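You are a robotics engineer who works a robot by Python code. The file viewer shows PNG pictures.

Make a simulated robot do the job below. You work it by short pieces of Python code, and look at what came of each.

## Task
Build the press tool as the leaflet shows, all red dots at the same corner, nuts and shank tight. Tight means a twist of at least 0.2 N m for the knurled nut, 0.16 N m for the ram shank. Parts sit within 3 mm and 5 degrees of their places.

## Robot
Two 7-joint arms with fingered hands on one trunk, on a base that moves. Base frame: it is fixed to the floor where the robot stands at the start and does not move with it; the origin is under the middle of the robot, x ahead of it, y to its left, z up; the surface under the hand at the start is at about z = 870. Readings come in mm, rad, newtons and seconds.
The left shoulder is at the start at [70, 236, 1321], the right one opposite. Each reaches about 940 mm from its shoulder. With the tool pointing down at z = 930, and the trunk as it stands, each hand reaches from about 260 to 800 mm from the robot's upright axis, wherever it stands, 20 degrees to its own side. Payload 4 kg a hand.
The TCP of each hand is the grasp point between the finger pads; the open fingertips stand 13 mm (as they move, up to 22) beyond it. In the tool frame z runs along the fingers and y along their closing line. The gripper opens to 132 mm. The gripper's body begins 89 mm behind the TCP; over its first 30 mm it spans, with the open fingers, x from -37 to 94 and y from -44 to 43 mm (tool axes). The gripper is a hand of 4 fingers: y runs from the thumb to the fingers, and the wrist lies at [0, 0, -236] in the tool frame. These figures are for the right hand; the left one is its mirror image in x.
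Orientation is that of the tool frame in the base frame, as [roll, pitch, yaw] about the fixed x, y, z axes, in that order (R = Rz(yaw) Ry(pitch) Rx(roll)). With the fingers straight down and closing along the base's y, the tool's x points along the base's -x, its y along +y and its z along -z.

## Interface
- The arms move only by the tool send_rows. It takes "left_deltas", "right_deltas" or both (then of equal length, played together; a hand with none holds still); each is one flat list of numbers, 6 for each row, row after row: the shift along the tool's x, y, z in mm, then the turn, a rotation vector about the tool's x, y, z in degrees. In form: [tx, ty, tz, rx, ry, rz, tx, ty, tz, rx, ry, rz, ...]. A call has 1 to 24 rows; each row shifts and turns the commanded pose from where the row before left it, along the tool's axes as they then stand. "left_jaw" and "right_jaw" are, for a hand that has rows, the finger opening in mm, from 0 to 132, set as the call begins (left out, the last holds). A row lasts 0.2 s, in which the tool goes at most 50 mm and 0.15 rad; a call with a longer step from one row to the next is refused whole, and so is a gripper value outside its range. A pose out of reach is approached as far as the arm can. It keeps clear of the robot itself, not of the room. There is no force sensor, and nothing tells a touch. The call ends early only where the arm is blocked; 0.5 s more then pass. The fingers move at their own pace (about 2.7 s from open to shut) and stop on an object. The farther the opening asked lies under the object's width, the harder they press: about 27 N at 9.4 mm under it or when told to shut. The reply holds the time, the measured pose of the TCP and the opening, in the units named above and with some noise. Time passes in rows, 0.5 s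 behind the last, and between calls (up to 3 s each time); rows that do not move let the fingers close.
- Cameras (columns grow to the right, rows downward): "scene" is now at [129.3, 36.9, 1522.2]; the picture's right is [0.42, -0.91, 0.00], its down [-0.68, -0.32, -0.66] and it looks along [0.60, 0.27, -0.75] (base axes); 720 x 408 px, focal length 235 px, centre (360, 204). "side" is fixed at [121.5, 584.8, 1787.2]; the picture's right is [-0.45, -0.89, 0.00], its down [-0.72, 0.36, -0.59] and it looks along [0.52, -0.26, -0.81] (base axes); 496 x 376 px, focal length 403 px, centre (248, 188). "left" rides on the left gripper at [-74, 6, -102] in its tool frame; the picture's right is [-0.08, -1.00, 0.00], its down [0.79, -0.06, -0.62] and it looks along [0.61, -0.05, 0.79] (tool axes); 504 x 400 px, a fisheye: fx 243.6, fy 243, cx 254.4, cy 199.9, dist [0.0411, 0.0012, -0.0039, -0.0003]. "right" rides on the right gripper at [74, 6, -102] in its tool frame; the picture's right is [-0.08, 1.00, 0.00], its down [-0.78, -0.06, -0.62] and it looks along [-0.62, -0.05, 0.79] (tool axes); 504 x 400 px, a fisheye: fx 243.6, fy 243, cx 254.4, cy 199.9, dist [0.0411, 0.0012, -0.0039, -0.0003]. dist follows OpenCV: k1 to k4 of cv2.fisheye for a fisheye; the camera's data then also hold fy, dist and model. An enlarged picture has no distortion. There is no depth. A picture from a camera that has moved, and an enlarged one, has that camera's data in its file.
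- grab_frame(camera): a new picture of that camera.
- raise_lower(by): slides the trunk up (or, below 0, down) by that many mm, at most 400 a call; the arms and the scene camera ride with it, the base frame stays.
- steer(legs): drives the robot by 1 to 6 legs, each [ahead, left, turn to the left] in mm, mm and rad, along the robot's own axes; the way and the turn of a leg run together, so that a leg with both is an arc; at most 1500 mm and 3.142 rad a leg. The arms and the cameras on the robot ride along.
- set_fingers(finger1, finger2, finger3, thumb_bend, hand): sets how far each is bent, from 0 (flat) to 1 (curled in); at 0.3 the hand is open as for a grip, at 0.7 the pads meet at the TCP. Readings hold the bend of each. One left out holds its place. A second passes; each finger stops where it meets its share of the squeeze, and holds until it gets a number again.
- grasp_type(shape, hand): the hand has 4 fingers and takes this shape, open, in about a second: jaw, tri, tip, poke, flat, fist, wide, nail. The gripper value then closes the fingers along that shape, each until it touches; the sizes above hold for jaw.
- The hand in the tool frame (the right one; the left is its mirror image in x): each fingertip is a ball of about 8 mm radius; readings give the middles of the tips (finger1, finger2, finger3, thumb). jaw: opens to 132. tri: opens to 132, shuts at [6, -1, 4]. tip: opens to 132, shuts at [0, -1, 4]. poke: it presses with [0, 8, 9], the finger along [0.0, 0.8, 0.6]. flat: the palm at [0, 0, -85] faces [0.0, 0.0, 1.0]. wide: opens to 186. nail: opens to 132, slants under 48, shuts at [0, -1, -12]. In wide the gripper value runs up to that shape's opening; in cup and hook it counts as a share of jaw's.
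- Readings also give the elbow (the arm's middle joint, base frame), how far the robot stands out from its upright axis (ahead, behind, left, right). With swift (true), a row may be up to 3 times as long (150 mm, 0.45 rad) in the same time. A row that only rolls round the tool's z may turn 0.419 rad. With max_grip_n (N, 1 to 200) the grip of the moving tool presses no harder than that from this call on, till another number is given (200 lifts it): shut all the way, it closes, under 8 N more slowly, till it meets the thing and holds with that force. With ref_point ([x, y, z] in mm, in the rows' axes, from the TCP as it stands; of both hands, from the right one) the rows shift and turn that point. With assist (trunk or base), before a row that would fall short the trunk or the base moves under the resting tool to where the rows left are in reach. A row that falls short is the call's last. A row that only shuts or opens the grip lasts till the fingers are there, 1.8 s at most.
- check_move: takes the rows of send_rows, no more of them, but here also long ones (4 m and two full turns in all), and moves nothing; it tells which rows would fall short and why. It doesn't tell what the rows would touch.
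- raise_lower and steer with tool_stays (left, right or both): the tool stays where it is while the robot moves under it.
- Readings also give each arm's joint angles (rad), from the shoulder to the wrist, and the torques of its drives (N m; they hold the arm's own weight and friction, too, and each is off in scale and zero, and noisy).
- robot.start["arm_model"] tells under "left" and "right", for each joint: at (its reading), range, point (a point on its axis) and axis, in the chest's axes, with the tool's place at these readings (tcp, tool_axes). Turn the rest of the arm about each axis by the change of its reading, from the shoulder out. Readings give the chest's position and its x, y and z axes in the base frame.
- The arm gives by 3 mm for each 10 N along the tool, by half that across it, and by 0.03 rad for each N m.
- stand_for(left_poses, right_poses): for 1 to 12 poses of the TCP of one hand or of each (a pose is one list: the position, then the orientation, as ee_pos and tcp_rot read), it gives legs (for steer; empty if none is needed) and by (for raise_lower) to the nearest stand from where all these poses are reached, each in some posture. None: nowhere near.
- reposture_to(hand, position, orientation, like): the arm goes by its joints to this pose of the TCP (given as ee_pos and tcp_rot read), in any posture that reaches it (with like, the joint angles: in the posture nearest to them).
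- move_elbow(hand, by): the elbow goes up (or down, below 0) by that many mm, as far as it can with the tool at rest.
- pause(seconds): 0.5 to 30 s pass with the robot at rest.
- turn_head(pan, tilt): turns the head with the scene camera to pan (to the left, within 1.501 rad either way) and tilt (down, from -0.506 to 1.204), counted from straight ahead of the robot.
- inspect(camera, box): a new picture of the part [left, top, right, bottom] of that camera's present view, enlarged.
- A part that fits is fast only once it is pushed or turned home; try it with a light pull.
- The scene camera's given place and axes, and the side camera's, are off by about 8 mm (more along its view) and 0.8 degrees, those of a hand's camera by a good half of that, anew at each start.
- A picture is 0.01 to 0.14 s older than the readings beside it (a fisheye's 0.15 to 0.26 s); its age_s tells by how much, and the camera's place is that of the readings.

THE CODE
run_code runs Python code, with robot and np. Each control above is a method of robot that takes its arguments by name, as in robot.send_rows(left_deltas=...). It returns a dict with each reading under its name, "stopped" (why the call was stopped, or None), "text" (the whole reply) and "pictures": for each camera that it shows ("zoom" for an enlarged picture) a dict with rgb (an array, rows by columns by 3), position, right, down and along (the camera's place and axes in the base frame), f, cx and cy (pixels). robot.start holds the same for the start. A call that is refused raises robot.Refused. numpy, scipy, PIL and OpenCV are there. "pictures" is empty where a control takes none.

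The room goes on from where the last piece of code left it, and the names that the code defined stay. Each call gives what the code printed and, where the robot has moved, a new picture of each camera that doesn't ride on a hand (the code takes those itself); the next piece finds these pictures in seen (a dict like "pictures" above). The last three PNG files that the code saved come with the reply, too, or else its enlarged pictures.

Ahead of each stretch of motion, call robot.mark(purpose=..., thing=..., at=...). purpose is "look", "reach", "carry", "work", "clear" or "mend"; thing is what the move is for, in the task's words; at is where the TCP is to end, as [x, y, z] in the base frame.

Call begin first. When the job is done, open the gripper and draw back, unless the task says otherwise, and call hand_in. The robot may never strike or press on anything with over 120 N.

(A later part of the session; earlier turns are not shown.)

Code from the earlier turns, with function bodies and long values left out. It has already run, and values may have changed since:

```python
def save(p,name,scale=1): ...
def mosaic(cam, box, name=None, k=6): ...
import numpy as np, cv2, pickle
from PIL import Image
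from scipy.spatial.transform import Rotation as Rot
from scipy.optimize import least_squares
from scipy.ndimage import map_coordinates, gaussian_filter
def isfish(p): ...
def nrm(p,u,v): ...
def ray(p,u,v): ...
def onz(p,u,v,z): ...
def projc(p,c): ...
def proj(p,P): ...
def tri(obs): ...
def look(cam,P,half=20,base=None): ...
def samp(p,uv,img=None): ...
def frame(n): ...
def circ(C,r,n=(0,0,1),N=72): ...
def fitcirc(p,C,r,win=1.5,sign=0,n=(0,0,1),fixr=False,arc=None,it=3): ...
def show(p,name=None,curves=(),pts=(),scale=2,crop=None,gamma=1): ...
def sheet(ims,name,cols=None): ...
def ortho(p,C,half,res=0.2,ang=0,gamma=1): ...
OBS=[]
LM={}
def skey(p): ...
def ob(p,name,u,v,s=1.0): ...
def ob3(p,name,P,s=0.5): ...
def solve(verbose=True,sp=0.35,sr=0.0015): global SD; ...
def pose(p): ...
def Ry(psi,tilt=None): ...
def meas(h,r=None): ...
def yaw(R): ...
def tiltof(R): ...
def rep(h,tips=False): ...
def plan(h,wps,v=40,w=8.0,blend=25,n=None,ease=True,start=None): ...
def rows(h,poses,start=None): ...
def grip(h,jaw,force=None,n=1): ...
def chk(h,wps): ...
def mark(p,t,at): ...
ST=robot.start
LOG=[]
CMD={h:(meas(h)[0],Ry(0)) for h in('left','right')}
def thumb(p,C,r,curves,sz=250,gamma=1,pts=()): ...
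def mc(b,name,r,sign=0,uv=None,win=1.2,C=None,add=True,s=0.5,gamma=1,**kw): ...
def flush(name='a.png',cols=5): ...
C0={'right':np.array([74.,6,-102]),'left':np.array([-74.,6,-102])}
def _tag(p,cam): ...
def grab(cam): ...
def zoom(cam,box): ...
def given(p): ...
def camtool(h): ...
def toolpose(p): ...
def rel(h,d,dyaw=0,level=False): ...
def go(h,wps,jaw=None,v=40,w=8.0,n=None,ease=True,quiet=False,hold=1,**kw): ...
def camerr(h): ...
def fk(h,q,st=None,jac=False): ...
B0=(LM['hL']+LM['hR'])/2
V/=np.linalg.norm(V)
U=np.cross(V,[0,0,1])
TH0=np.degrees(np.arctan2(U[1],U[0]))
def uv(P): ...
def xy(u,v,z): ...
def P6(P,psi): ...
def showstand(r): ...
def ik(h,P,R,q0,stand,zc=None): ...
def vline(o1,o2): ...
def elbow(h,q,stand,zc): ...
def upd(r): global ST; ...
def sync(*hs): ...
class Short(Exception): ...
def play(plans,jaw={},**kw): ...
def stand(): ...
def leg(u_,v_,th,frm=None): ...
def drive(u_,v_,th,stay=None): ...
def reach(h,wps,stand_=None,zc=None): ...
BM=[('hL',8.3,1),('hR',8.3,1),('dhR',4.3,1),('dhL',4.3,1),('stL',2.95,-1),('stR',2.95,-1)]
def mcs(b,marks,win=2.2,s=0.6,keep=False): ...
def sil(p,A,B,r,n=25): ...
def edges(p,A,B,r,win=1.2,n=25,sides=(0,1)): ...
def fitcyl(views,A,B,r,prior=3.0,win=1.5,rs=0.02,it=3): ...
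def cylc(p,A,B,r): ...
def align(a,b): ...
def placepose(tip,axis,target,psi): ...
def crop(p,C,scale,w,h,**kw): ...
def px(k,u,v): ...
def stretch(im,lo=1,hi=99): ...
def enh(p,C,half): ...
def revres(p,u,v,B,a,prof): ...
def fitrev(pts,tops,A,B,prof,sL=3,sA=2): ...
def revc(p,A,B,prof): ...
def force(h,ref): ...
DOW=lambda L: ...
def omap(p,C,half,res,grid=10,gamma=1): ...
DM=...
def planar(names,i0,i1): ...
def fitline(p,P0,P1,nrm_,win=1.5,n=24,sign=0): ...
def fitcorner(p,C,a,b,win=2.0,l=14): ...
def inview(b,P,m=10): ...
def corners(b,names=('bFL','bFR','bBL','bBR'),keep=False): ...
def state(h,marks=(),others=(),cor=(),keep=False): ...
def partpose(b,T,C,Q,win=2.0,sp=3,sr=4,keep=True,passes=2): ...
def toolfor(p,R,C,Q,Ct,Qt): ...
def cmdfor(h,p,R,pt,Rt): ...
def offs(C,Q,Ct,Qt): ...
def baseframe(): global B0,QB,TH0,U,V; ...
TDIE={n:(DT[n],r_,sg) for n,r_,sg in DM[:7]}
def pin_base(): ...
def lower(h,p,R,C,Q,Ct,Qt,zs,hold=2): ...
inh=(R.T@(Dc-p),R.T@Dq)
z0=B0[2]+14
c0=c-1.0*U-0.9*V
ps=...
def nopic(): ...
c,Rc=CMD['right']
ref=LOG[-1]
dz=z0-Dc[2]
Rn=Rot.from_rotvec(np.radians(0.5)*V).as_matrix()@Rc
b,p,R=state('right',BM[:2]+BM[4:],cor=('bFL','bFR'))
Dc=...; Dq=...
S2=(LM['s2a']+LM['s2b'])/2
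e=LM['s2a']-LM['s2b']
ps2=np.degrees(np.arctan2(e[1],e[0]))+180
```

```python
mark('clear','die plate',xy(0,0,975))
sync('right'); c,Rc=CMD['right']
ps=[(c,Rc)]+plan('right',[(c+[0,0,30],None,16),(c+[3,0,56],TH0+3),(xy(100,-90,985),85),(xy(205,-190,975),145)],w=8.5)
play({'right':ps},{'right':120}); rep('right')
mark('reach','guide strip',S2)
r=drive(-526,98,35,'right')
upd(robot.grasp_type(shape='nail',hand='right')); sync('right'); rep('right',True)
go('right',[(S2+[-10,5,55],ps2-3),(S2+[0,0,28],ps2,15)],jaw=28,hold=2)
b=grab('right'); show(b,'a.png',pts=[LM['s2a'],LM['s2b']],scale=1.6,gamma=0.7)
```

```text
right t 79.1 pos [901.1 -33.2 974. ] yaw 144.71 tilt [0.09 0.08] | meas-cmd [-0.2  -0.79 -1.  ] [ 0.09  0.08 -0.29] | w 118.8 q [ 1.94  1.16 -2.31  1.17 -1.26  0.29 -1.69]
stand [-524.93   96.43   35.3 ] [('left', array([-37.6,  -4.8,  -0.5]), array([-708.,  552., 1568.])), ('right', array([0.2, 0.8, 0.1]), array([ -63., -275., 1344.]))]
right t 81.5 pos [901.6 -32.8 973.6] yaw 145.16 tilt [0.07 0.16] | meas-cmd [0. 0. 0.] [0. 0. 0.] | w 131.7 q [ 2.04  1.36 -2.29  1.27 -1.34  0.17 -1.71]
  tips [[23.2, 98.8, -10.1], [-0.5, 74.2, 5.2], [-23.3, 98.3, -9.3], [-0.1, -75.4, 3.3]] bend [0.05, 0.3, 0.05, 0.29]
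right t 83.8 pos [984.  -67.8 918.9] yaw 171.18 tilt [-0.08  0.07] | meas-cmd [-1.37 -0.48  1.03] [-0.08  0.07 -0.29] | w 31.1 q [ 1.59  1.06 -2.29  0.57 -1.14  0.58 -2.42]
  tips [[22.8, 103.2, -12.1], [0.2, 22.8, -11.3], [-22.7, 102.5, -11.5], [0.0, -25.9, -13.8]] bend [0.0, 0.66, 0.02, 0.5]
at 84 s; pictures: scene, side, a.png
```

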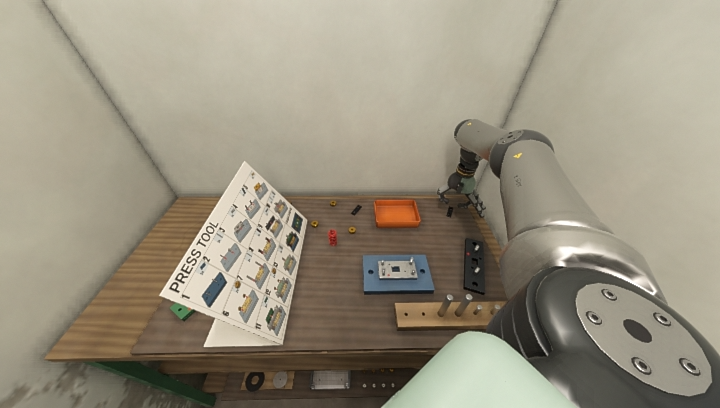

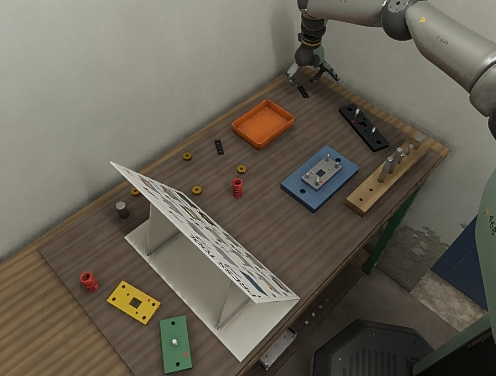

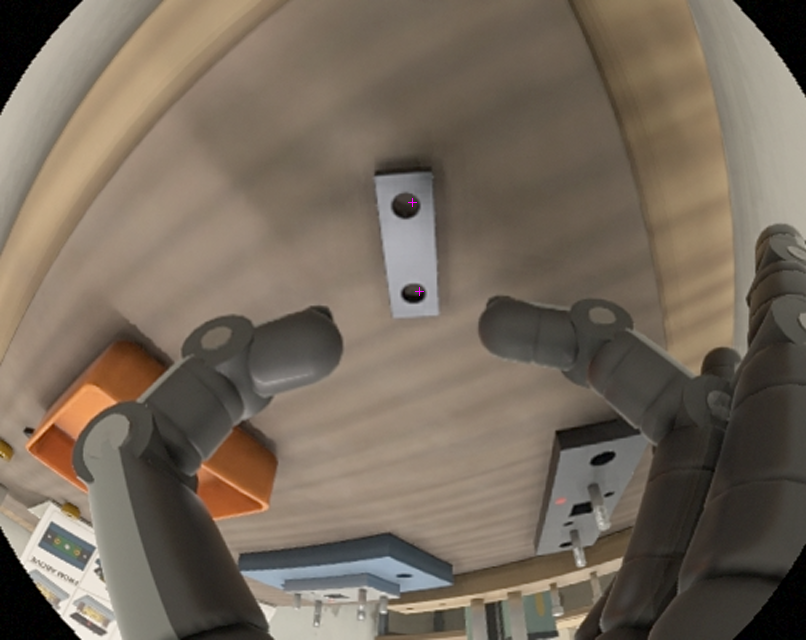

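```python
TS={'sa':(np.array([17.05,0,0]),4.42,1),'sb':(np.array([-17.05,0,0]),4.42,1)}
def Qz(a): return Rot.from_euler('z',a,degrees=True).as_matrix()
p,R=toolpose(b)
Sc,Sq=partpose(b,TS,onz(b,409/1.6,252/1.6,890.2),Qz(ps2-180),win=3,sp=2,sr=1); flush('b.png')
print(Sc,uv(Sc),'in tool',R.T@(Sc-p),np.degrees(np.arctan2(Sq[1,0],Sq[0,0]))+180,yaw(R))
zq=zoom('right',[150,90,370,260]); 
print([Sq.T@(onz(b,u_/1.6,v_/1.6,Sc[2])-Sc) for u_,v_ in [(375,176),(432,171),(439,315),(392,318)]])
tips=[p+R@np.array(t) for t in ST['right_fingertips']]; o=pose(zq)[0]
show(zq,'a.png',curves=[circ(t,8,t-o) for t in (tips[1],tips[3])],gamma=0.7,crop=(0,130,1008,850))
```

```text
part [('sa', 4.69, 0.0), ('sb', 4.68, 0.0)] sd [0.48 0.12 0.97] [1.   0.86 0.14]
[984.82 -65.13 890.13] [ 274.23 -247.04  890.13] in tool [ 0.49 -2.81 28.77] 171.46421803186118 171.290737905804
[array([27.97,  8.56, -0.04]), array([28.13, -8.84, -0.04]), array([-27.43,  -8.81,   0.04]), array([-27.43,   9.07,   0.04])]
at 84 s; pictures: b.png, a.png
```

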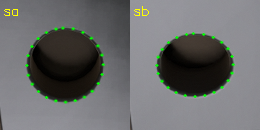

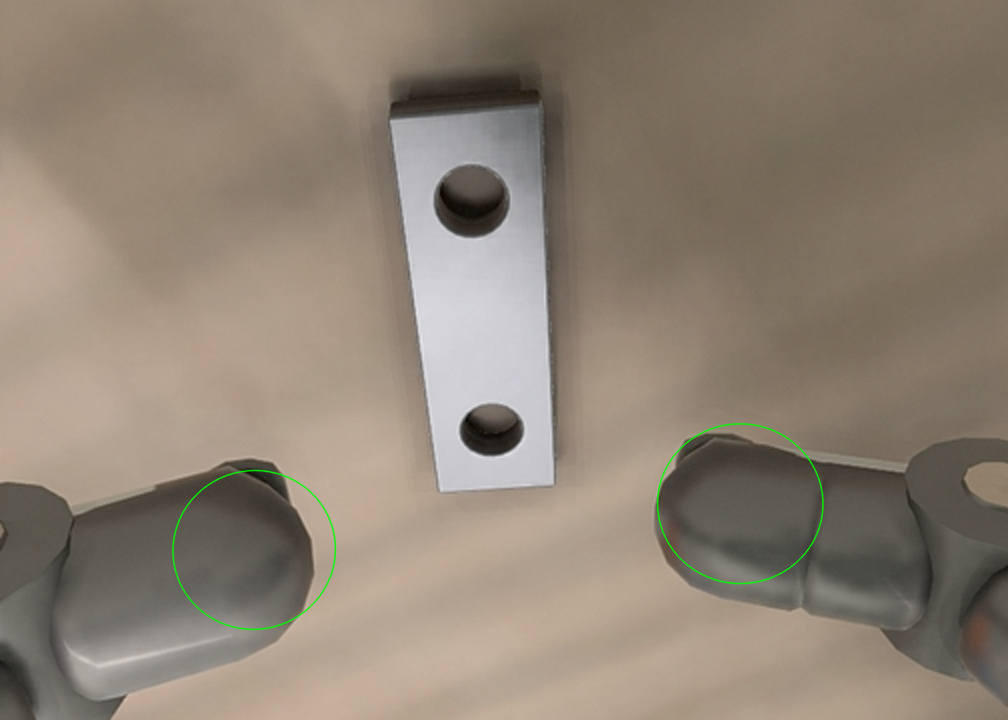

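```python
TS={'sa':(np.array([17.05,0,0]),4.65,1),'sb':(np.array([-17.05,0,0]),4.65,1)}
sync('right'); c,Rc=CMD['right']; G=Sc+0.6*R[:,0]+2.2*R[:,1]; G[2]=881; d=G-p; ref=LOG[-1]
go('right',[(c+[d[0],d[1],-20],None,12),(c+d+[0,0,5],None,8),(c+d,None,3)],hold=2); print('force',force('right',ref),ST['right_fingertips'])
b=grab('right'); p,R=toolpose(b)
Sc2,Sq2=partpose(b,TS,Sc,Sq,win=2.5,sp=2,sr=1,keep=False); print('in tool',R.T@(Sc2-p),Sc2-Sc)
zq=zoom('right',[170,130,350,270]); zs=look('side',Sc,10)
sheet([show(zq,None,gamma=0.7,scale=1.5,crop=(0,120,756,620)),crop(zs,Sc,5,600,500,gamma=0.7)],'a.png')
```

```text
right t 85.8 pos [985.1 -67.1 879.5] yaw 171.41 tilt [ 0.03 -0.01] | meas-cmd [ 0.02  0.29 -1.5 ] [ 0.12 -0.08  0.23] | w 27.9 q [ 1.45  1.01 -2.29  0.5  -1.03  0.66 -2.36]
force [-1.37 -3.31  4.33] [[22.8, 103.2, -12.1], [0.2, 22.8, -11.3], [-22.1, 102.7, -13.2], [0.3, -24.0, -12.1]]
part [('sa', 4.56, 0.0), ('sb', 4.55, 0.0)] sd [0.71 0.15 0.93] [1.   0.82 0.14]
in tool [ -0.55  -1.52 -10.77] [-0.06 -0.39  0.14]
at 86 s; pictures: scene, side, a.png
```

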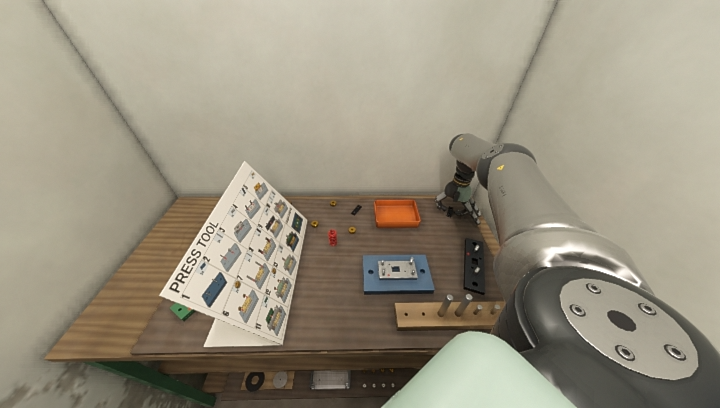

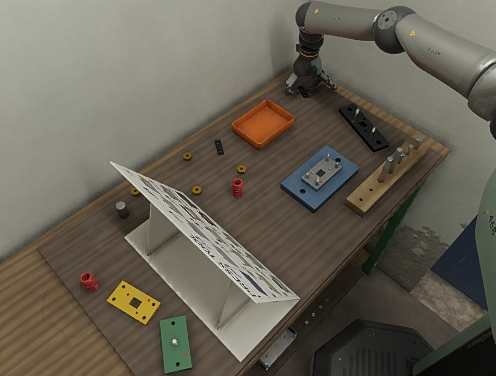

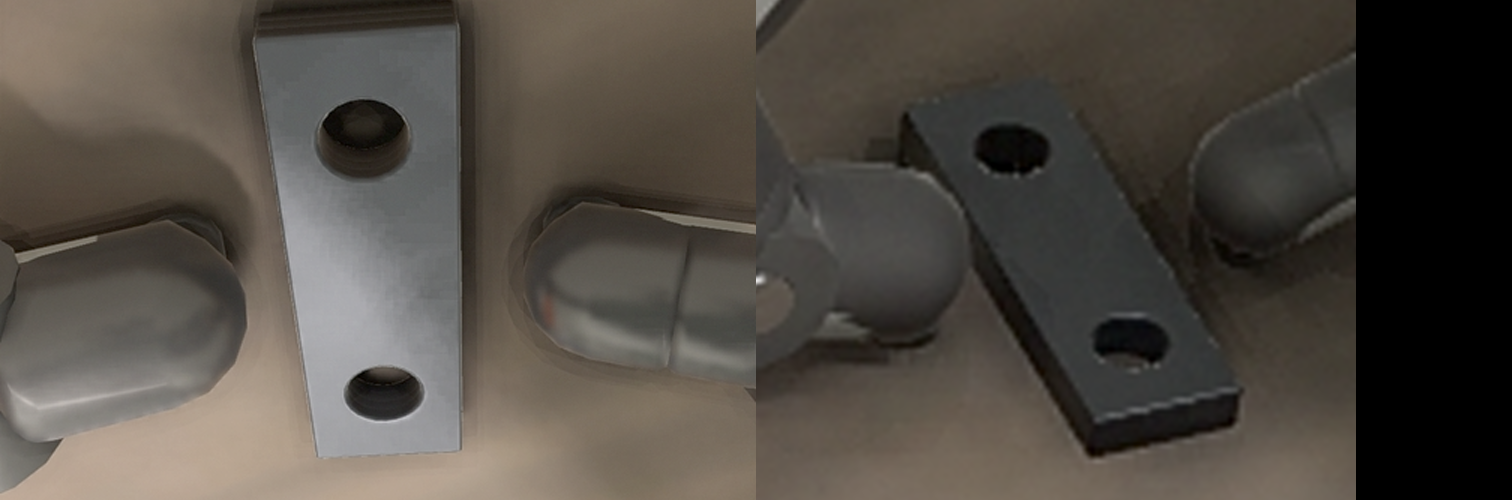

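```python
ref=LOG[-1]
go('right',[(CMD['right'][0]+[0,0,-3],None,1.6)],hold=1,ease=False); print('force',force('right',ref),ST['right_fingertips'])
b=grab('right'); p,R=toolpose(b)
Sc2,Sq2=partpose(b,TS,Sc,Sq,win=2.5,sp=2,sr=1,keep=False); print('in tool',R.T@(Sc2-p),Sc2-Sc)
zq=zoom('right',[170,130,350,270]); zs=look('side',Sc,10)
sheet([show(zq,None,gamma=0.7,scale=1.2,crop=(0,100,605,480)),crop(zs,Sc,4,500,380,gamma=0.7)],'a.png')
```

```text
right t 86.5 pos [984.7 -66.3 879.3] yaw 171.41 tilt [ 0.09 -0.01] | meas-cmd [-0.38  1.09  1.3 ] [ 0.17 -0.08  0.23] | w 28.3 q [ 1.44  1.01 -2.29  0.49 -1.02  0.67 -2.36]
force [ 1.82  0.52 -6.88] [[22.8, 103.2, -12.1], [0.2, 22.8, -11.3], [-22.1, 102.7, -13.2], [0.3, -24.0, -12.1]]
part [('sa', 4.59, 0.0), ('sb', 4.55, 0.0)] sd [0.71 0.15 0.93] [1.   0.83 0.14]
in tool [ -0.71  -1.27 -11.32] [-0.67  0.16  0.5 ]
at 87 s; pictures: scene, side, a.png
```

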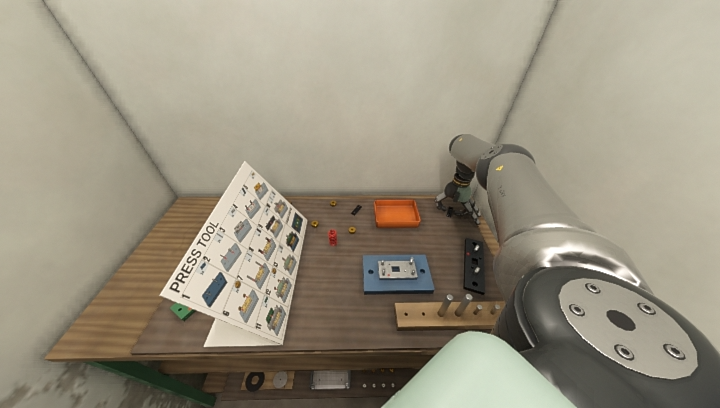

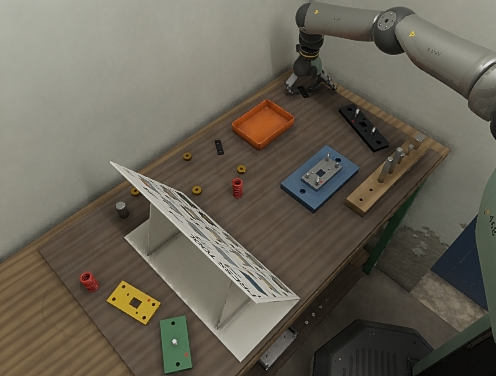

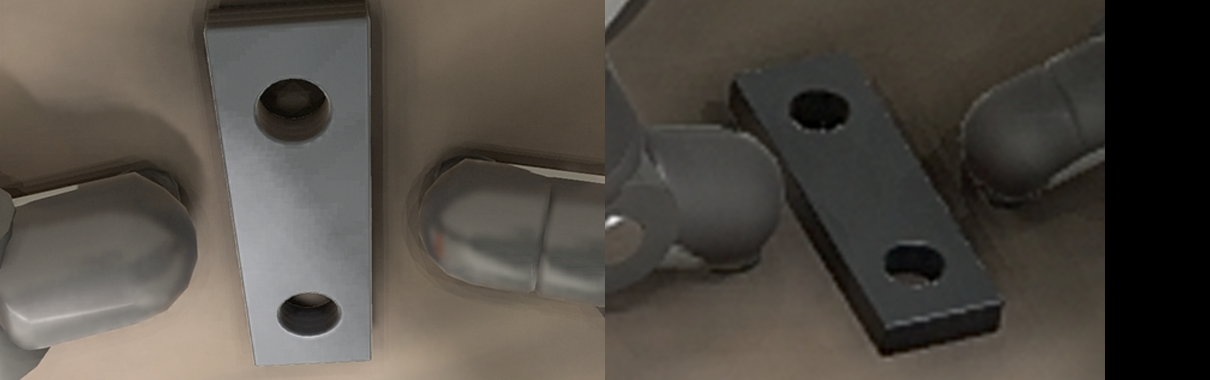

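```python
c,Rc=CMD['right']
play({'right':[(c+[0,0,1.2],Rc)]+[(c+[0,0,1.2],Rc)]*2},{'right':0},max_grip_n=6); rep('right',True)
zq=zoom('right',[170,130,350,270]); i1=show(zq,None,gamma=0.7,scale=1.2,crop=(0,60,605,480))
b=grab('right'); p,R=toolpose(b)
Sc2,Sq2=partpose(b,TS,Sc2,Sq2,win=2.5,sp=2,sr=3,keep=False); print('in tool',R.T@(Sc2-p))
zs=look('side',Sc,10)
sheet([i1,crop(zs,Sc,4,500,420,gamma=0.7)],'a.png')
```

```text
right t 87.6 pos [985.2 -65.8 879.6] yaw 171.41 tilt [ 0.09 -0.01] | meas-cmd [0.12 1.59 0.4 ] [ 0.17 -0.08  0.23] | w 14.5 q [ 1.44  1.   -2.29  0.48 -1.02  0.67 -2.36]
  tips [[22.9, 101.7, -12.4], [0.0, 15.5, -10.6], [-22.1, 102.7, -13.2], [0.4, -18.3, -12.1]] bend [0.01, 0.71, 0.0, 0.55]
part [('sa', 4.6, 0.0), ('sb', 4.56, 0.0)] sd [1.1  0.23 1.43] [2.97 1.35 0.15]
in tool [ -1.2   -1.8  -11.21]
at 88 s; pictures: scene, side, a.png
```

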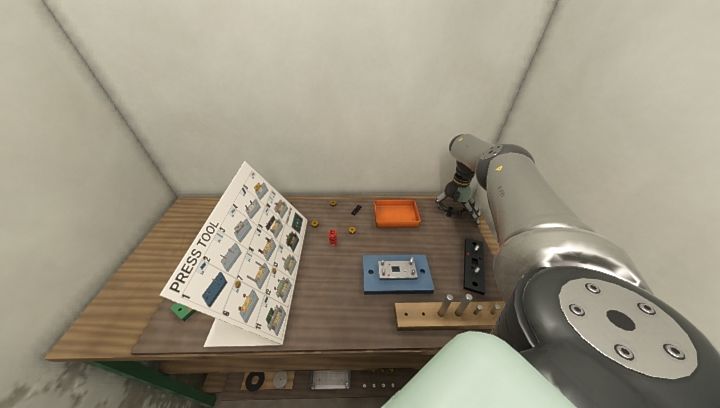

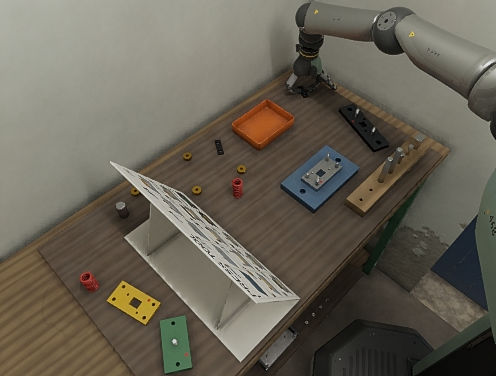

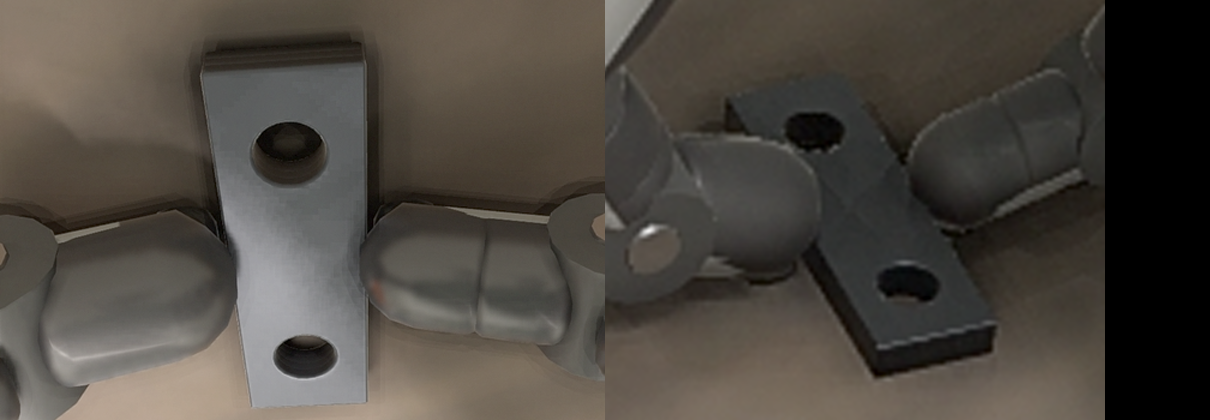

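```python
mark('carry','guide strip',xy(0,-43,916))
c,Rc=CMD['right']
play({'right':[(c+[0,0,z_],Rc) for z_ in (4,11,19,26,30,30)]}); rep('right',True)
zq=zoom('right',[170,130,350,270]); i1=show(zq,None,gamma=0.7,scale=1.2,crop=(0,60,605,480))
inh=(R.T@(Sc2-p),R.T@Sq2)
b=grab('right'); p,R=toolpose(b)
Sc2,Sq2=partpose(b,TS,p+R@inh[0],R@inh[1],win=2.5,sp=2,sr=3,keep=False); print('in tool',R.T@(Sc2-p))
zs=look('side',Sc2,10)
sheet([i1,crop(zs,Sc2,4,500,420,gamma=0.7)],'a.png')
```

```text
right t 89.5 pos [985.5 -65.4 908.3] yaw 171.52 tilt [ 0.03 -0.01] | meas-cmd [ 0.42  1.99 -0.9 ] [ 0.12 -0.08  0.34] | w 9.9 q [ 1.55  1.05 -2.29  0.55 -1.11  0.61 -2.41]
  tips [[23.1, 79.5, 2.6], [-0.2, 12.1, -10.4], [-22.9, 89.6, -1.1], [0.1, -17.4, -13.7]] bend [0.24, 0.72, 0.14, 0.55]
part [('sa', 4.48, 0.0)] sd [1.12 0.84 1.81] [3.   2.96 2.75]
in tool [  0.27  -2.22 -10.39]
at 89 s; pictures: scene, side, a.png
```

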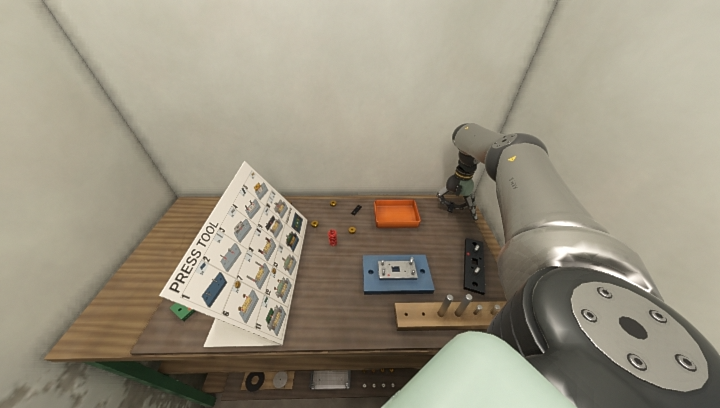

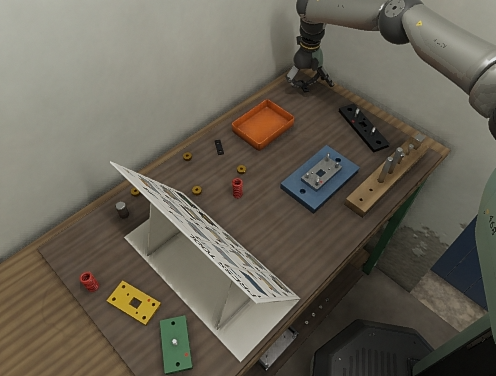

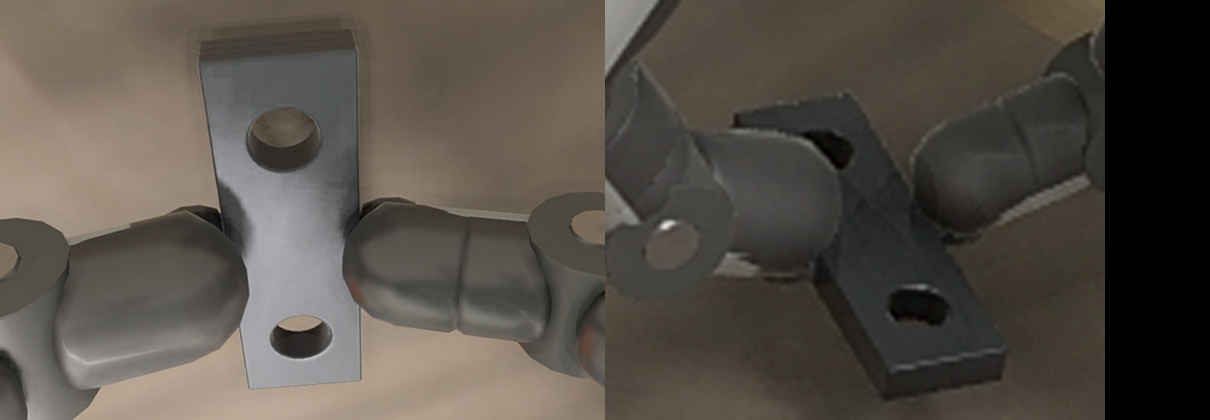

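```python
lib12=r'''
def seg(a,b,n=14): return np.linspace(np.array(a,float),np.array(b,float),n)
def ring(c,r,a0=0,a1=360,n=28):
    t=np.radians(np.linspace(a0,a1,n)); return np.array(c,float)+r*np.stack([np.cos(t),np.sin(t),0*t],1)
def fitmodel(views,C,Q,wins=(2.0,1.0,0.5,0.4),sp=3,sr=5,verbose=True):
    "views: (picture, [curves in the part's frame]); edges are searched across the curves"
    Ci,Qi=np.array(C,float),Q.copy(); x=np.zeros(6); imgs=[gaussian_filter(p['rgb'].astype(np.float32),(0.8,0.8,0)) for p,_ in views]
    pz=lambda x:(Ci+x[:3],Rot.from_rotvec(x[3:]/50).as_matrix()@Qi)
    for win in wins:
        C,Q=pz(x);E=[]
        for (p,cs),img in zip(views,imgs):
            k=p['f']/np.linalg.norm(C-pose(p)[0]);h,w=img.shape[:2];T=[];N=[];X=[];W=[]
            for cu in cs:
                q=proj(p,C+cu@Q.T);t=np.gradient(q,axis=0);t/=np.linalg.norm(t,axis=1)[:,None];nn=np.stack([-t[:,1],t[:,0]],1)
                ss=np.linspace(-1,1,41)*max(win*k,1.5);I=samp(p,q[:,None,:]+ss[None,:,None]*nn[:,None,:],img)
                g=np.linalg.norm(np.gradient(I,axis=1),axis=-1)/(ss[1]-ss[0]);j=np.argmax((g*(1-0.3*np.linspace(-1,1,41)**2))[:,1:-1],1)+1;gm=g[np.arange(len(q)),j]
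                e=np.array([(lambda w_,s_:(w_*s_).sum()/max(w_.sum(),1e-9))(np.clip(g[i,max(0,j[i]-6):j[i]+7]-.7*gm[i],0,None),ss[max(0,j[i]-6):j[i]+7]) for i in range(len(q))])
                ok=(q[:,0]>3)&(q[:,0]<w-3)&(q[:,1]>3)&(q[:,1]<h-3)&(j>1)&(j<39)
                T.append(cu[ok]);N.append(nn[ok]);X.append((q+e[:,None]*nn)[ok]);W.append(np.clip(gm[ok]/5,0,1))
            E.append((p,np.concatenate(T),np.concatenate(N),np.concatenate(X),np.concatenate(W),k,0.12 if p['cam'] in C0 else 0.4))
        def f(x):
            C,Q=pz(x);return np.concatenate([W*((proj(p,C+T@Q.T)-X)*N).sum(1)/k/s for p,T,N,X,W,k,s in E]+[x[:3]/sp,np.degrees(x[3:]/50)/sr])
        s=least_squares(f,x,loss='cauchy',f_scale=max(win*2.5,1));x=s.x
    sd=np.sqrt(np.diag(np.linalg.inv(s.jac.T@s.jac)))
    if verbose: print('model inl %.2f'%(np.abs(s.fun[:-6])<1.5).mean(),'n',len(s.fun)-6,'sd',sd[:3].round(2),np.degrees(sd[3:]/50).round(2))
    return pz(x)
def place_curves(cs,C,Q): return [C+c@Q.T for c in cs]
'''
open('lib12.py','w').write(lib12); exec(lib12)
STRIP=[ring([17.05,0,0],4.6),ring([-17.05,0,0],4.6),seg([28,-8,0],[28,8,0]),seg([-28,-8,0],[-28,8,0]),seg([28,-8,-6],[28,8,-6])]+[seg([a*10,s*9,0],[a*27,s*9,0]) for a in(1,-1) for s in(1,-1)]
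zh=look('right',[Sc2+Sq2@[30,0,-6],Sc2+Sq2@[-30,0,0]],12)
Sc2,Sq2=fitmodel([(zh,STRIP)],Sc2+[0,0,-2],Sq2,wins=(2.5,2,1,.5,.4))
inh=(R.T@(Sc2-p),R.T@Sq2); print(inh[0],np.degrees(Rot.from_matrix(Sq2@Qz(yaw(R)-180).T).as_rotvec()))
i0=show(zh,None,curves=place_curves(STRIP,Sc2,Sq2),scale=1.2,gamma=0.7,crop=(130,0,480,605))
Ct=xy(0,-43.05,B0[2]+45.2+6+7)
sync('right'); c=CMD['right'][0]
Rt=QB@inh[1].T; Pt=Ct-Rt@inh[0]; print(yaw(Rt),tiltof(Rt))
go('right',[(c+[-12,4,35],None,20),(xy(170,-160,968),180,32),(Pt+[8,0,8],Rt,32),(Pt,Rt,10)],hold=3)
b,p,R=state('right',BM,cor=('bBL','bBR'),others=[('scene',BM)])
Sc,Sq=p+R@inh[0],R@inh[1]
zh=look('right',[Sc+Sq@[30,0,-6],Sc+Sq@[-30,0,0]],12)
Sc,Sq=fitmodel([(zh,STRIP)],Sc,Sq); offs(Sc,Sq,xy(0,-43.05,B0[2]+20),QB); print('in tool',R.T@(Sc-p),inh[0])
sheet([i0,show(zh,None,curves=place_curves(STRIP,Sc,Sq)+[circ(LM['stRf']+[0,0,14],4.45)],scale=1.2,gamma=0.7,crop=(130,0,480,605)),show(b,None,scale=1.5,gamma=0.8,crop=(100,0,660,600))],'a.png')
```

```text
model inl 0.78 n 154 sd [0.09 0.03 0.15] [0.53 0.18 0.07]
[-1.17 -2.26 -7.32] [ 1.77 -0.65 -0.14]
-161.75727165471702 [-1.87 -0.29]
right t 93.1 pos [661.9  38.4 957.1] yaw -161.88 tilt [-1.83 -0.24] | meas-cmd [-0.75 -3.16 -0.12] [ 0.04  0.05 -0.13] | w 10.0 q [ 1.82  1.48 -2.02  2.2  -1.42 -0.11 -1.82]
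right hL(-0.7,1.0) hR(-0.0,-0.1) ~dhR(0.3,-2.7) ~dhL(-1.7,-0.8) stL(-1.0,0.8) ~stR(-0.5,0.2)
right bBL(-0.1,1.6) bBR(0.8,-0.3)
scene hL(-0.9,0.6) hR(-0.8,0.7) ~dhR(2.7,-2.6) ~dhL(2.7,-0.7) stL(-1.0,0.5) ~stR(0.5,-0.1)
true [661.64  38.3  956.21] uv [ -0.84 -48.33 956.21] true-read [-0.26 -0.1  -0.89] rot [ 0.07 -0.09  0.04] cam [ 63.57   1.46 -87.84]
model inl 0.90 n 153 sd [0.13 0.04 0.19] [0.44 0.28 0.07]
part off: u -2.51 v -1.01 z 36.51 | about u -10.65 v 0.15 z 0.06
in tool [-1.69 -4.07 -6.68] [-1.17 -2.26 -7.32]
at 93 s; pictures: scene, side, a.png
```

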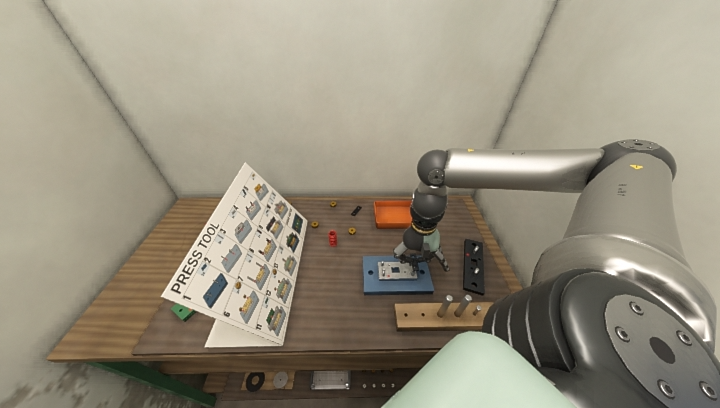

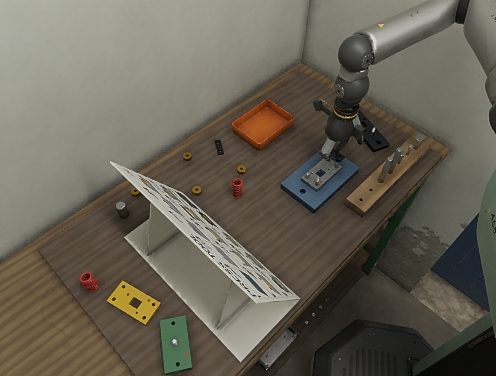

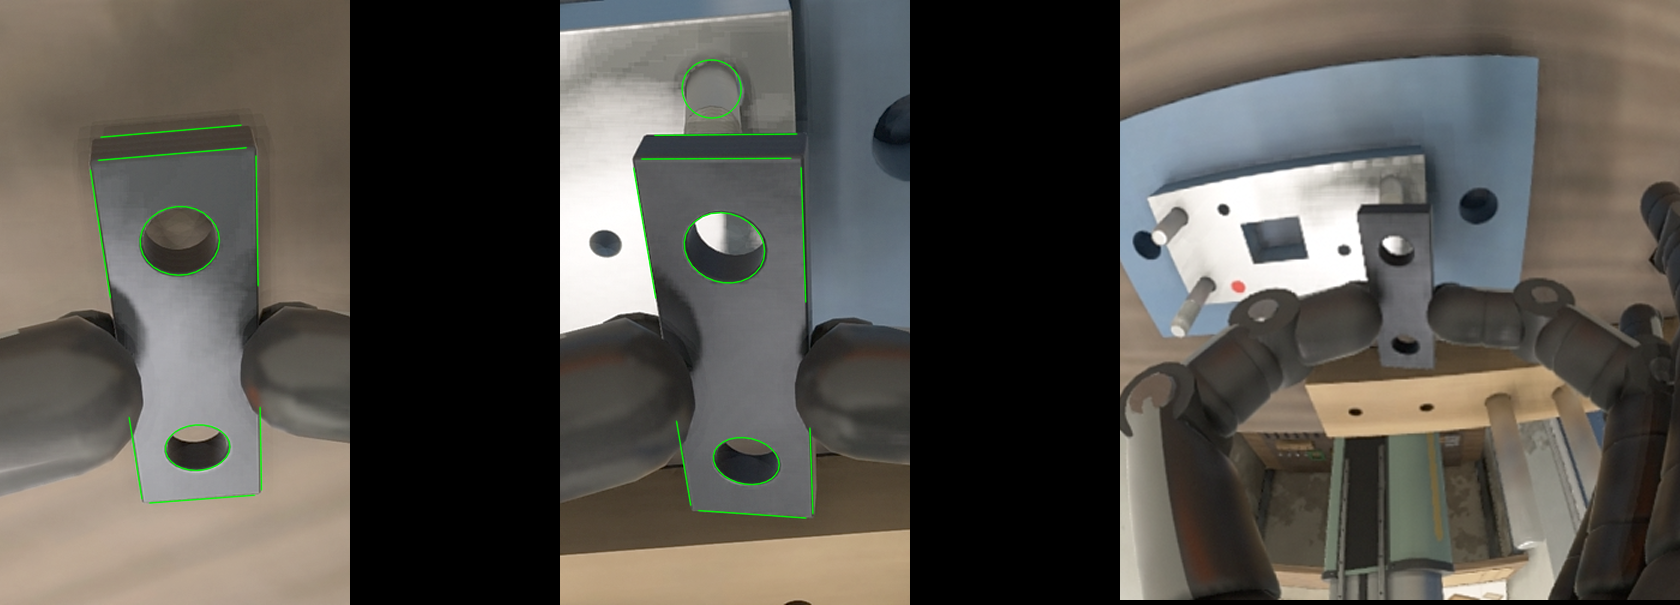

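```python
inh=(R.T@(Sc-p),R.T@Sq); St=xy(0,-43.05,0); z0=B0[2]+45.2+6
Qh=Rot.from_rotvec(-np.radians(5)*U).as_matrix()@QB; Qf=Rot.from_rotvec(-np.radians(1)*U).as_matrix()@QB
ps=[cmdfor('right',p,R,*toolfor(p,R,Sc,Sq,np.r_[St[:2]-1.0*U[:2],z0+5.5],Qh))]
for z_ in (5,3.5,2,2): ps.append(cmdfor('right',p,R,*toolfor(p,R,Sc,Sq,np.r_[St[:2],z0+z_],Qf)))
ref=LOG[-1]; play({'right':ps}); rep('right',True)
RM=[m for m in BM if m[0] in('hL','hR','stL')]
b,p,R=state('right',RM,cor=('bBL','bBR'))
Sc,Sq=p+R@inh[0],R@inh[1]
zh=look('right',[Sc+Sq@[30,0,-6],Sc+Sq@[-30,0,0]],12)
Sc,Sq=fitmodel([(zh,STRIP)],Sc,Sq); offs(Sc,Sq,xy(0,-43.05,B0[2]+20),QB); print('in tool',R.T@(Sc-p),inh[0])
show(zh,'a.png',curves=place_curves(STRIP,Sc,Sq)+[circ(LM['stRf']+[0,0,14],4.45),circ(LM['stR'],2.95)],scale=1.2,gamma=0.7,crop=(130,0,480,605))
```

```text
right t 94.2 pos [663.7  41.6 953.4] yaw -161.87 tilt [7.42 2.67] | meas-cmd [-0.67 -2.81  0.11] [ 0.07  0.12 -0.05] | w 10.0 q [ 1.84  1.64 -2.03  2.2  -1.31 -0.07 -1.99]
  tips [[23.1, 78.6, 4.0], [-0.1, 11.9, -11.4], [-23.4, 82.9, 2.1], [-0.1, -18.4, -12.2]] bend [0.26, 0.73, 0.21, 0.55]
right hL(1.3,-2.2) hR(0.8,-0.7) stL(1.9,-2.1)
right bBL(0.8,-2.7) bBR(0.6,-0.5)
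true [663.41  42.53 954.54] uv [  2.16 -44.87 954.54] true-read [-0.29  0.93  1.14] rot [ 0.11 -0.08  0.07] cam [ 63.58   1.42 -87.9 ]
model inl 0.82 n 153 sd [0.09 0.02 0.13] [0.38 0.2  0.08]
part off: u 1.07 v 0.42 z 36.08 | about u 4.09 v -0.85 z -0.30
in tool [-1.1  -3.3  -7.42] [-1.69 -4.07 -6.68]
at 94 s; pictures: scene, side, a.png
```

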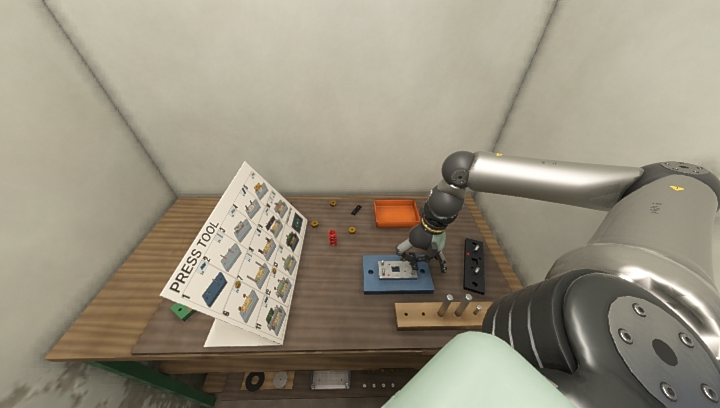

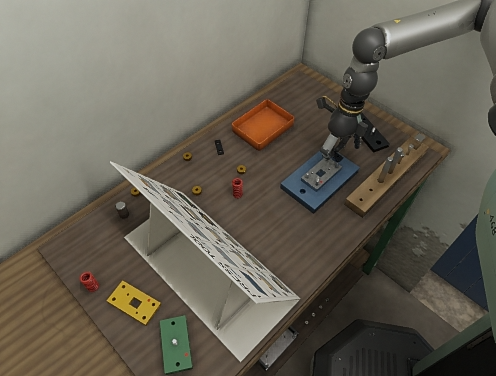

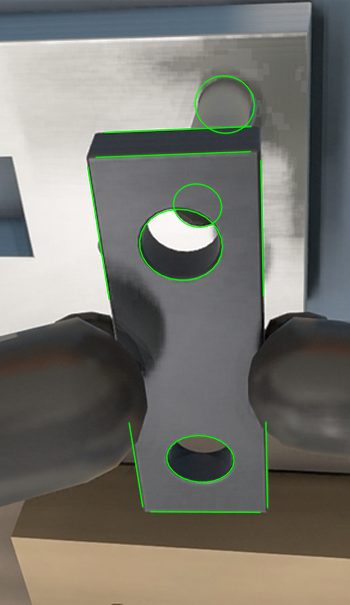

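```python
inh=(R.T@(Sc-p),R.T@Sq); zf_=B0[2]+20
Qf=Rot.from_rotvec(np.radians(0.5)*U).as_matrix()@QB
lower('right',p,R,Sc,Sq,St,Qf,[zf_+o for o in (35,33,31,29,26,22)],hold=2)
b,p,R=state('right',RM,cor=('bBL','bBR'))
Sc,Sq=p+R@inh[0],R@inh[1]
zh=look('right',[Sc+Sq@[30,0,-6],Sc+Sq@[-30,0,0]],12)
Sc,Sq=fitmodel([(zh,STRIP[1:])],Sc,Sq); offs(Sc,Sq,xy(0,-43.05,B0[2]+20),QB); print('in tool',R.T@(Sc-p),inh[0])
show(zh,'a.png',curves=place_curves(STRIP,Sc,Sq)+[circ(LM['stR'],2.95)],scale=1.2,gamma=0.7,crop=(130,0,480,605))
```

```text
right t 95.9 pos [663.9  42.4 941. ] yaw -162.00 tilt [3.91 1.99] | meas-cmd [ 0.37 -0.79  1.65] [ 0.23 -0.25 -0.44] | w 10.0 q [ 1.8   1.57 -2.04  2.18 -1.31 -0.1  -1.94]
force [ 3.24 -2.    1.96]
right hL(0.8,0.9) hR(1.4,0.3) stL(0.6,0.7)
right bBL(0.9,1.3) bBR(1.6,0.5)
true [662.52  42.02 940.63] uv [  1.15 -45.08 940.63] true-read [-1.38 -0.38 -0.37] rot [ 0.07 -0.04  0.17] cam [ 63.52   1.41 -87.88]
model inl 0.90 n 125 sd [0.09 0.02 0.13] [0.36 0.19 0.07]
part off: u -0.03 v 0.56 z 22.07 | about u 0.26 v -0.97 z -0.29
in tool [-1.26 -3.17 -7.46] [-1.1  -3.3  -7.42]
at 96 s; pictures: scene, side, a.png
```

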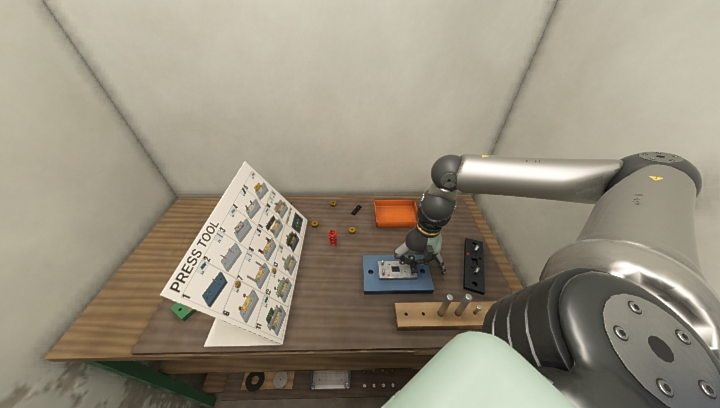

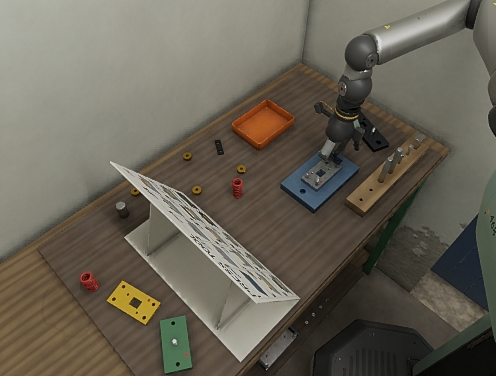

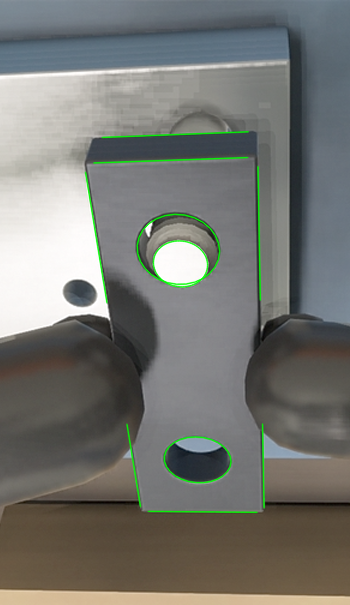

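```python
inh=(R.T@(Sc-p),R.T@Sq)
lower('right',p,R,Sc,Sq,St,QB,[zf_+o for o in (20.5,18.5,16.5,14,11)],hold=1)
b=grab('right'); p,R=toolpose(b)
Sc,Sq=p+R@inh[0],R@inh[1]
zh=look('right',[Sc+Sq@[30,0,-6],Sc+Sq@[-30,0,0]],12)
Sc,Sq=fitmodel([(zh,STRIP[1:])],Sc,Sq); dq=np.degrees(Rot.from_matrix(Sq@(R@inh[1]).T).magnitude()); print('in tool',R.T@(Sc-p),inh[0],dq)
if np.linalg.norm(R.T@(Sc-p)-inh[0])<1.5 and dq<4:
    c,Rc=CMD['right']; ref=LOG[-1]
    play({'right':[(c+[0,0,dz],Rc) for dz in (-3,-6.5,-9,-10.5,-10.5)]}); rep('right',True); print(force('right',ref))
    b,p,R=state('right',RM,cor=('bBL','bBR'))
    Sc,Sq=p+R@inh[0],R@inh[1]
    zh=look('right',[Sc+Sq@[30,0,-6],Sc+Sq@[-30,0,0]],12)
    Sc,Sq=fitmodel([(zh,STRIP[2:])],Sc,Sq); offs(Sc,Sq,xy(0,-43.05,B0[2]+20),QB)
show(zh,'a.png',curves=place_curves(STRIP,Sc,Sq),scale=1.0,gamma=0.7,crop=(100,0,400,504))
```

```text
right t 97.3 pos [663.3  41.6 928.8] yaw -161.38 tilt [3.06 2.85] | meas-cmd [-0.33 -1.    0.52] [-0.04 -0.28 -0.02] | w 10.0 q [ 1.78  1.55 -2.06  2.15 -1.28 -0.1  -1.96]
force [-2.42 -4.37  6.85]
model inl 0.87 n 122 sd [0.14 0.04 0.2 ] [0.43 0.23 0.07]
in tool [-1.78 -3.24 -6.72] [-1.26 -3.17 -7.46] 0.8533342717763844
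right t 98.4 pos [663.2  42.2 917.9] yaw -161.38 tilt [3.06 2.85] | meas-cmd [-0.43 -0.4   0.12] [-0.04 -0.28 -0.02] | w 10.1 q [ 1.75  1.54 -2.07  2.14 -1.24 -0.11 -1.97]
  tips [[23.1, 78.6, 4.0], [-0.1, 11.9, -11.4], [-23.4, 82.9, 2.1], [-0.1, -18.4, -12.2]] bend [0.26, 0.73, 0.21, 0.55]
[ 1.88  1.55 -4.03]
right ~hL(0.9,0.2) hR(0.9,1.5) ~stL(1.1,-1.2)
right bBR(-0.2,1.4)
true [663.17  41.47 919.3 ] uv [  1.6 -45.8 919.3] true-read [-0.03 -0.73  1.4 ] rot [ 0.11 -0.04  0.09] cam [ 63.51   1.43 -87.94]
model inl 0.82 n 92 sd [0.15 0.04 0.24] [0.56 0.35 0.08]
part off: u 1.25 v -0.72 z 1.96 | about u 1.41 v -1.99 z -0.15
at 98 s; pictures: scene, side, a.png
```

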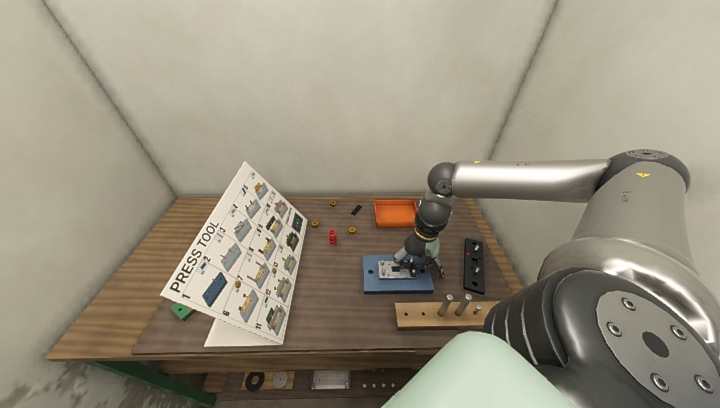

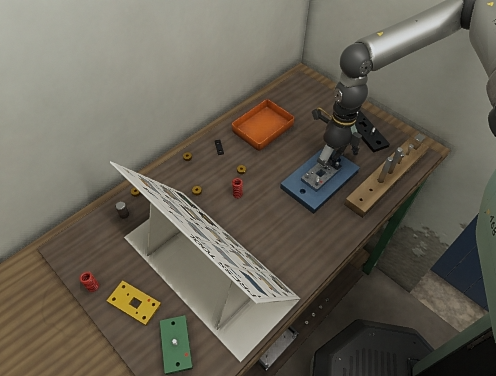

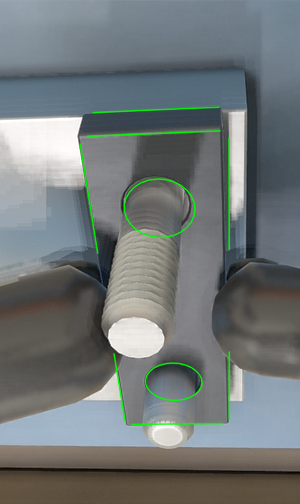

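```python
mark('clear','guide strip',xy(0,-43,985))
sync('right'); c,Rc=CMD['right']
ps=[(c,Rc)]+plan('right',[(c+[0,0,30],None,15),(c+[0,2,55],TH0+178,20)])
play({'right':ps},{'right':30}); rep('right')
print(np.array(ST['left_joint angles']), meas('left')[0])
LT=[('strip1',xy(290,120,880),TH0-31),('place s',xy(0,43,920),TH0),('over',xy(0,43,970),TH0),('yellow',xy(74,582,897),TH0+15+90),('over leaf',xy(0,450,1200),TH0),('plate',xy(0,0,975),TH0),('N3',xy(177,136,895),TH0),('N2',xy(210,275,895),TH0-90),('pillar',xy(-129,-97,990),TH0-90),('pil hole',xy(0,78,1030),TH0),('spr2',xy(173,628,935),TH0),('spr place',xy(0,78,1060),TH0),('black',xy(34,-253,897),TH0-20),('sq',xy(-129,-277,945),TH0-90),('green',xy(-67,572,900),TH0-32),('N1',xy(323,214,895),TH0),('N4',xy(324,396,895),TH0-90),('shank',xy(292,459,920),TH0-90),('top',xy(0,0,1040),TH0)]
ql=np.array([1.9,0.9,2.2,1.6,-1.1,0,-1.0])
def table(stn,zc,q0):
    print(stn,zc)
    for nm,P,o in LT:
        best=None
        for q7 in (-2,0,2):
            q,e=ik('left',P,Ry(o),np.r_[q0[:6],q7],stn,zc)
            if best is None or e<best[1]-0.5: best=(q,e)
        q,e=best; print('  %-9s'%nm,q,'%.1f'%e,elbow('left',q,stn,zc).round())
q,e=ik('left',xy(0,0,975),Ry(TH0),np.array(ST['left_joint angles']),(-530,130,-48),1322); print(q,e)
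table((-530,130,-48),1322,q)
b=grab('right'); show(b,'a.png',scale=1.3,gamma=0.8,crop=(100,50,560,400))
```

```text
right t 101.5 pos [664.3  43.2 972.3] yaw -164.13 tilt [0.1  0.21] | meas-cmd [ 1.1 -1.  -0.6] [ 0.1   0.21 -0.23] | w 29.8 q [ 1.83  1.51 -1.96  2.22 -1.46 -0.07 -1.79]
[-0.05  2.35  0.17  2.31 -1.04  0.61 -2.41] [  53.1  525.8 1166.2]
[-0.86  2.43  0.41  2.08 -0.78  0.18 -1.18] 0.0009752822164995355
(-530, 130, -48) 1322
  strip1    [ 1.03  0.78 -0.35  0.36 -1.42 -0.87  2.71] 0.0 [  22.  222. 1217.]
  place s   [-0.99  2.29  0.41  2.09 -0.8   0.02 -1.28] 0.0 [  21.  246. 1430.]
  over      [-0.82  2.27  0.4   2.15 -0.88  0.11 -1.26] 0.0 [   9.  266. 1459.]
  yellow    [ 0.08  2.01 -1.6   1.54 -0.07  0.46 -0.51] 0.0 [ -74.  464. 1440.]
  over leaf [ 0.86  2.55 -0.93  2.05 -1.45  0.59 -2.57] 0.7 [-281.  526. 1513.]
  plate     [-0.9   2.37  0.5   2.07 -0.87  0.16 -1.2 ] 0.0 [   9.  226. 1462.]
  N3        [-1.03  2.14  0.27  1.57 -0.74  0.29 -1.81] 0.0 [  25.  294. 1396.]
  N2        [-1.08  2.5  -0.67  1.5   0.37  0.45 -2.98] 0.0 [  21.  203. 1424.]
  pillar    [-1.13  2.55  0.96  2.14 -1.03  0.11 -2.4 ] 12.5 [   7.  144. 1434.]
  pil hole  [-0.53  2.19  0.29  2.25 -0.99  0.21 -1.31] 0.0 [ -16.  325. 1486.]
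  spr2      [ 0.12  1.86 -1.45  1.04 -0.35  0.79 -2.52] 0.0 [ -59.  468. 1390.]
  spr place [-0.44  2.19  0.29  2.26 -1.04  0.29 -1.31] 0.0 [ -27.  335. 1499.]
  black     [-1.13  2.55  0.6   1.72 -0.48  0.15 -1.54] 114.8 [  11.  149. 1425.]
  sq        [-1.13  2.55  0.82  1.96 -0.59  0.08 -2.55] 122.8 [   8.  145. 1430.]
  green     [-0.44  2.06 -1.68  1.91  0.54  0.15 -2.83] 0.0 [ -35.  410. 1447.]
  N1        [ 0.9   0.84  0.3   0.35 -1.19 -1.34  2.74] 0.0 [  17.  268. 1204.]
  N4        [-1.13  2.02 -0.2   0.94 -0.24  0.75  2.68] 17.1 [  21.  340. 1356.]
  shank     [-1.13  1.88  0.02  0.78 -0.67  0.81  2.23] 0.0 [   9.  376. 1338.]
  top       [-0.72  2.36  0.5   2.11 -0.95  0.3  -1.19] 0.0 [  -9.  250. 1497.]
at 101 s; pictures: scene, side, a.png
```

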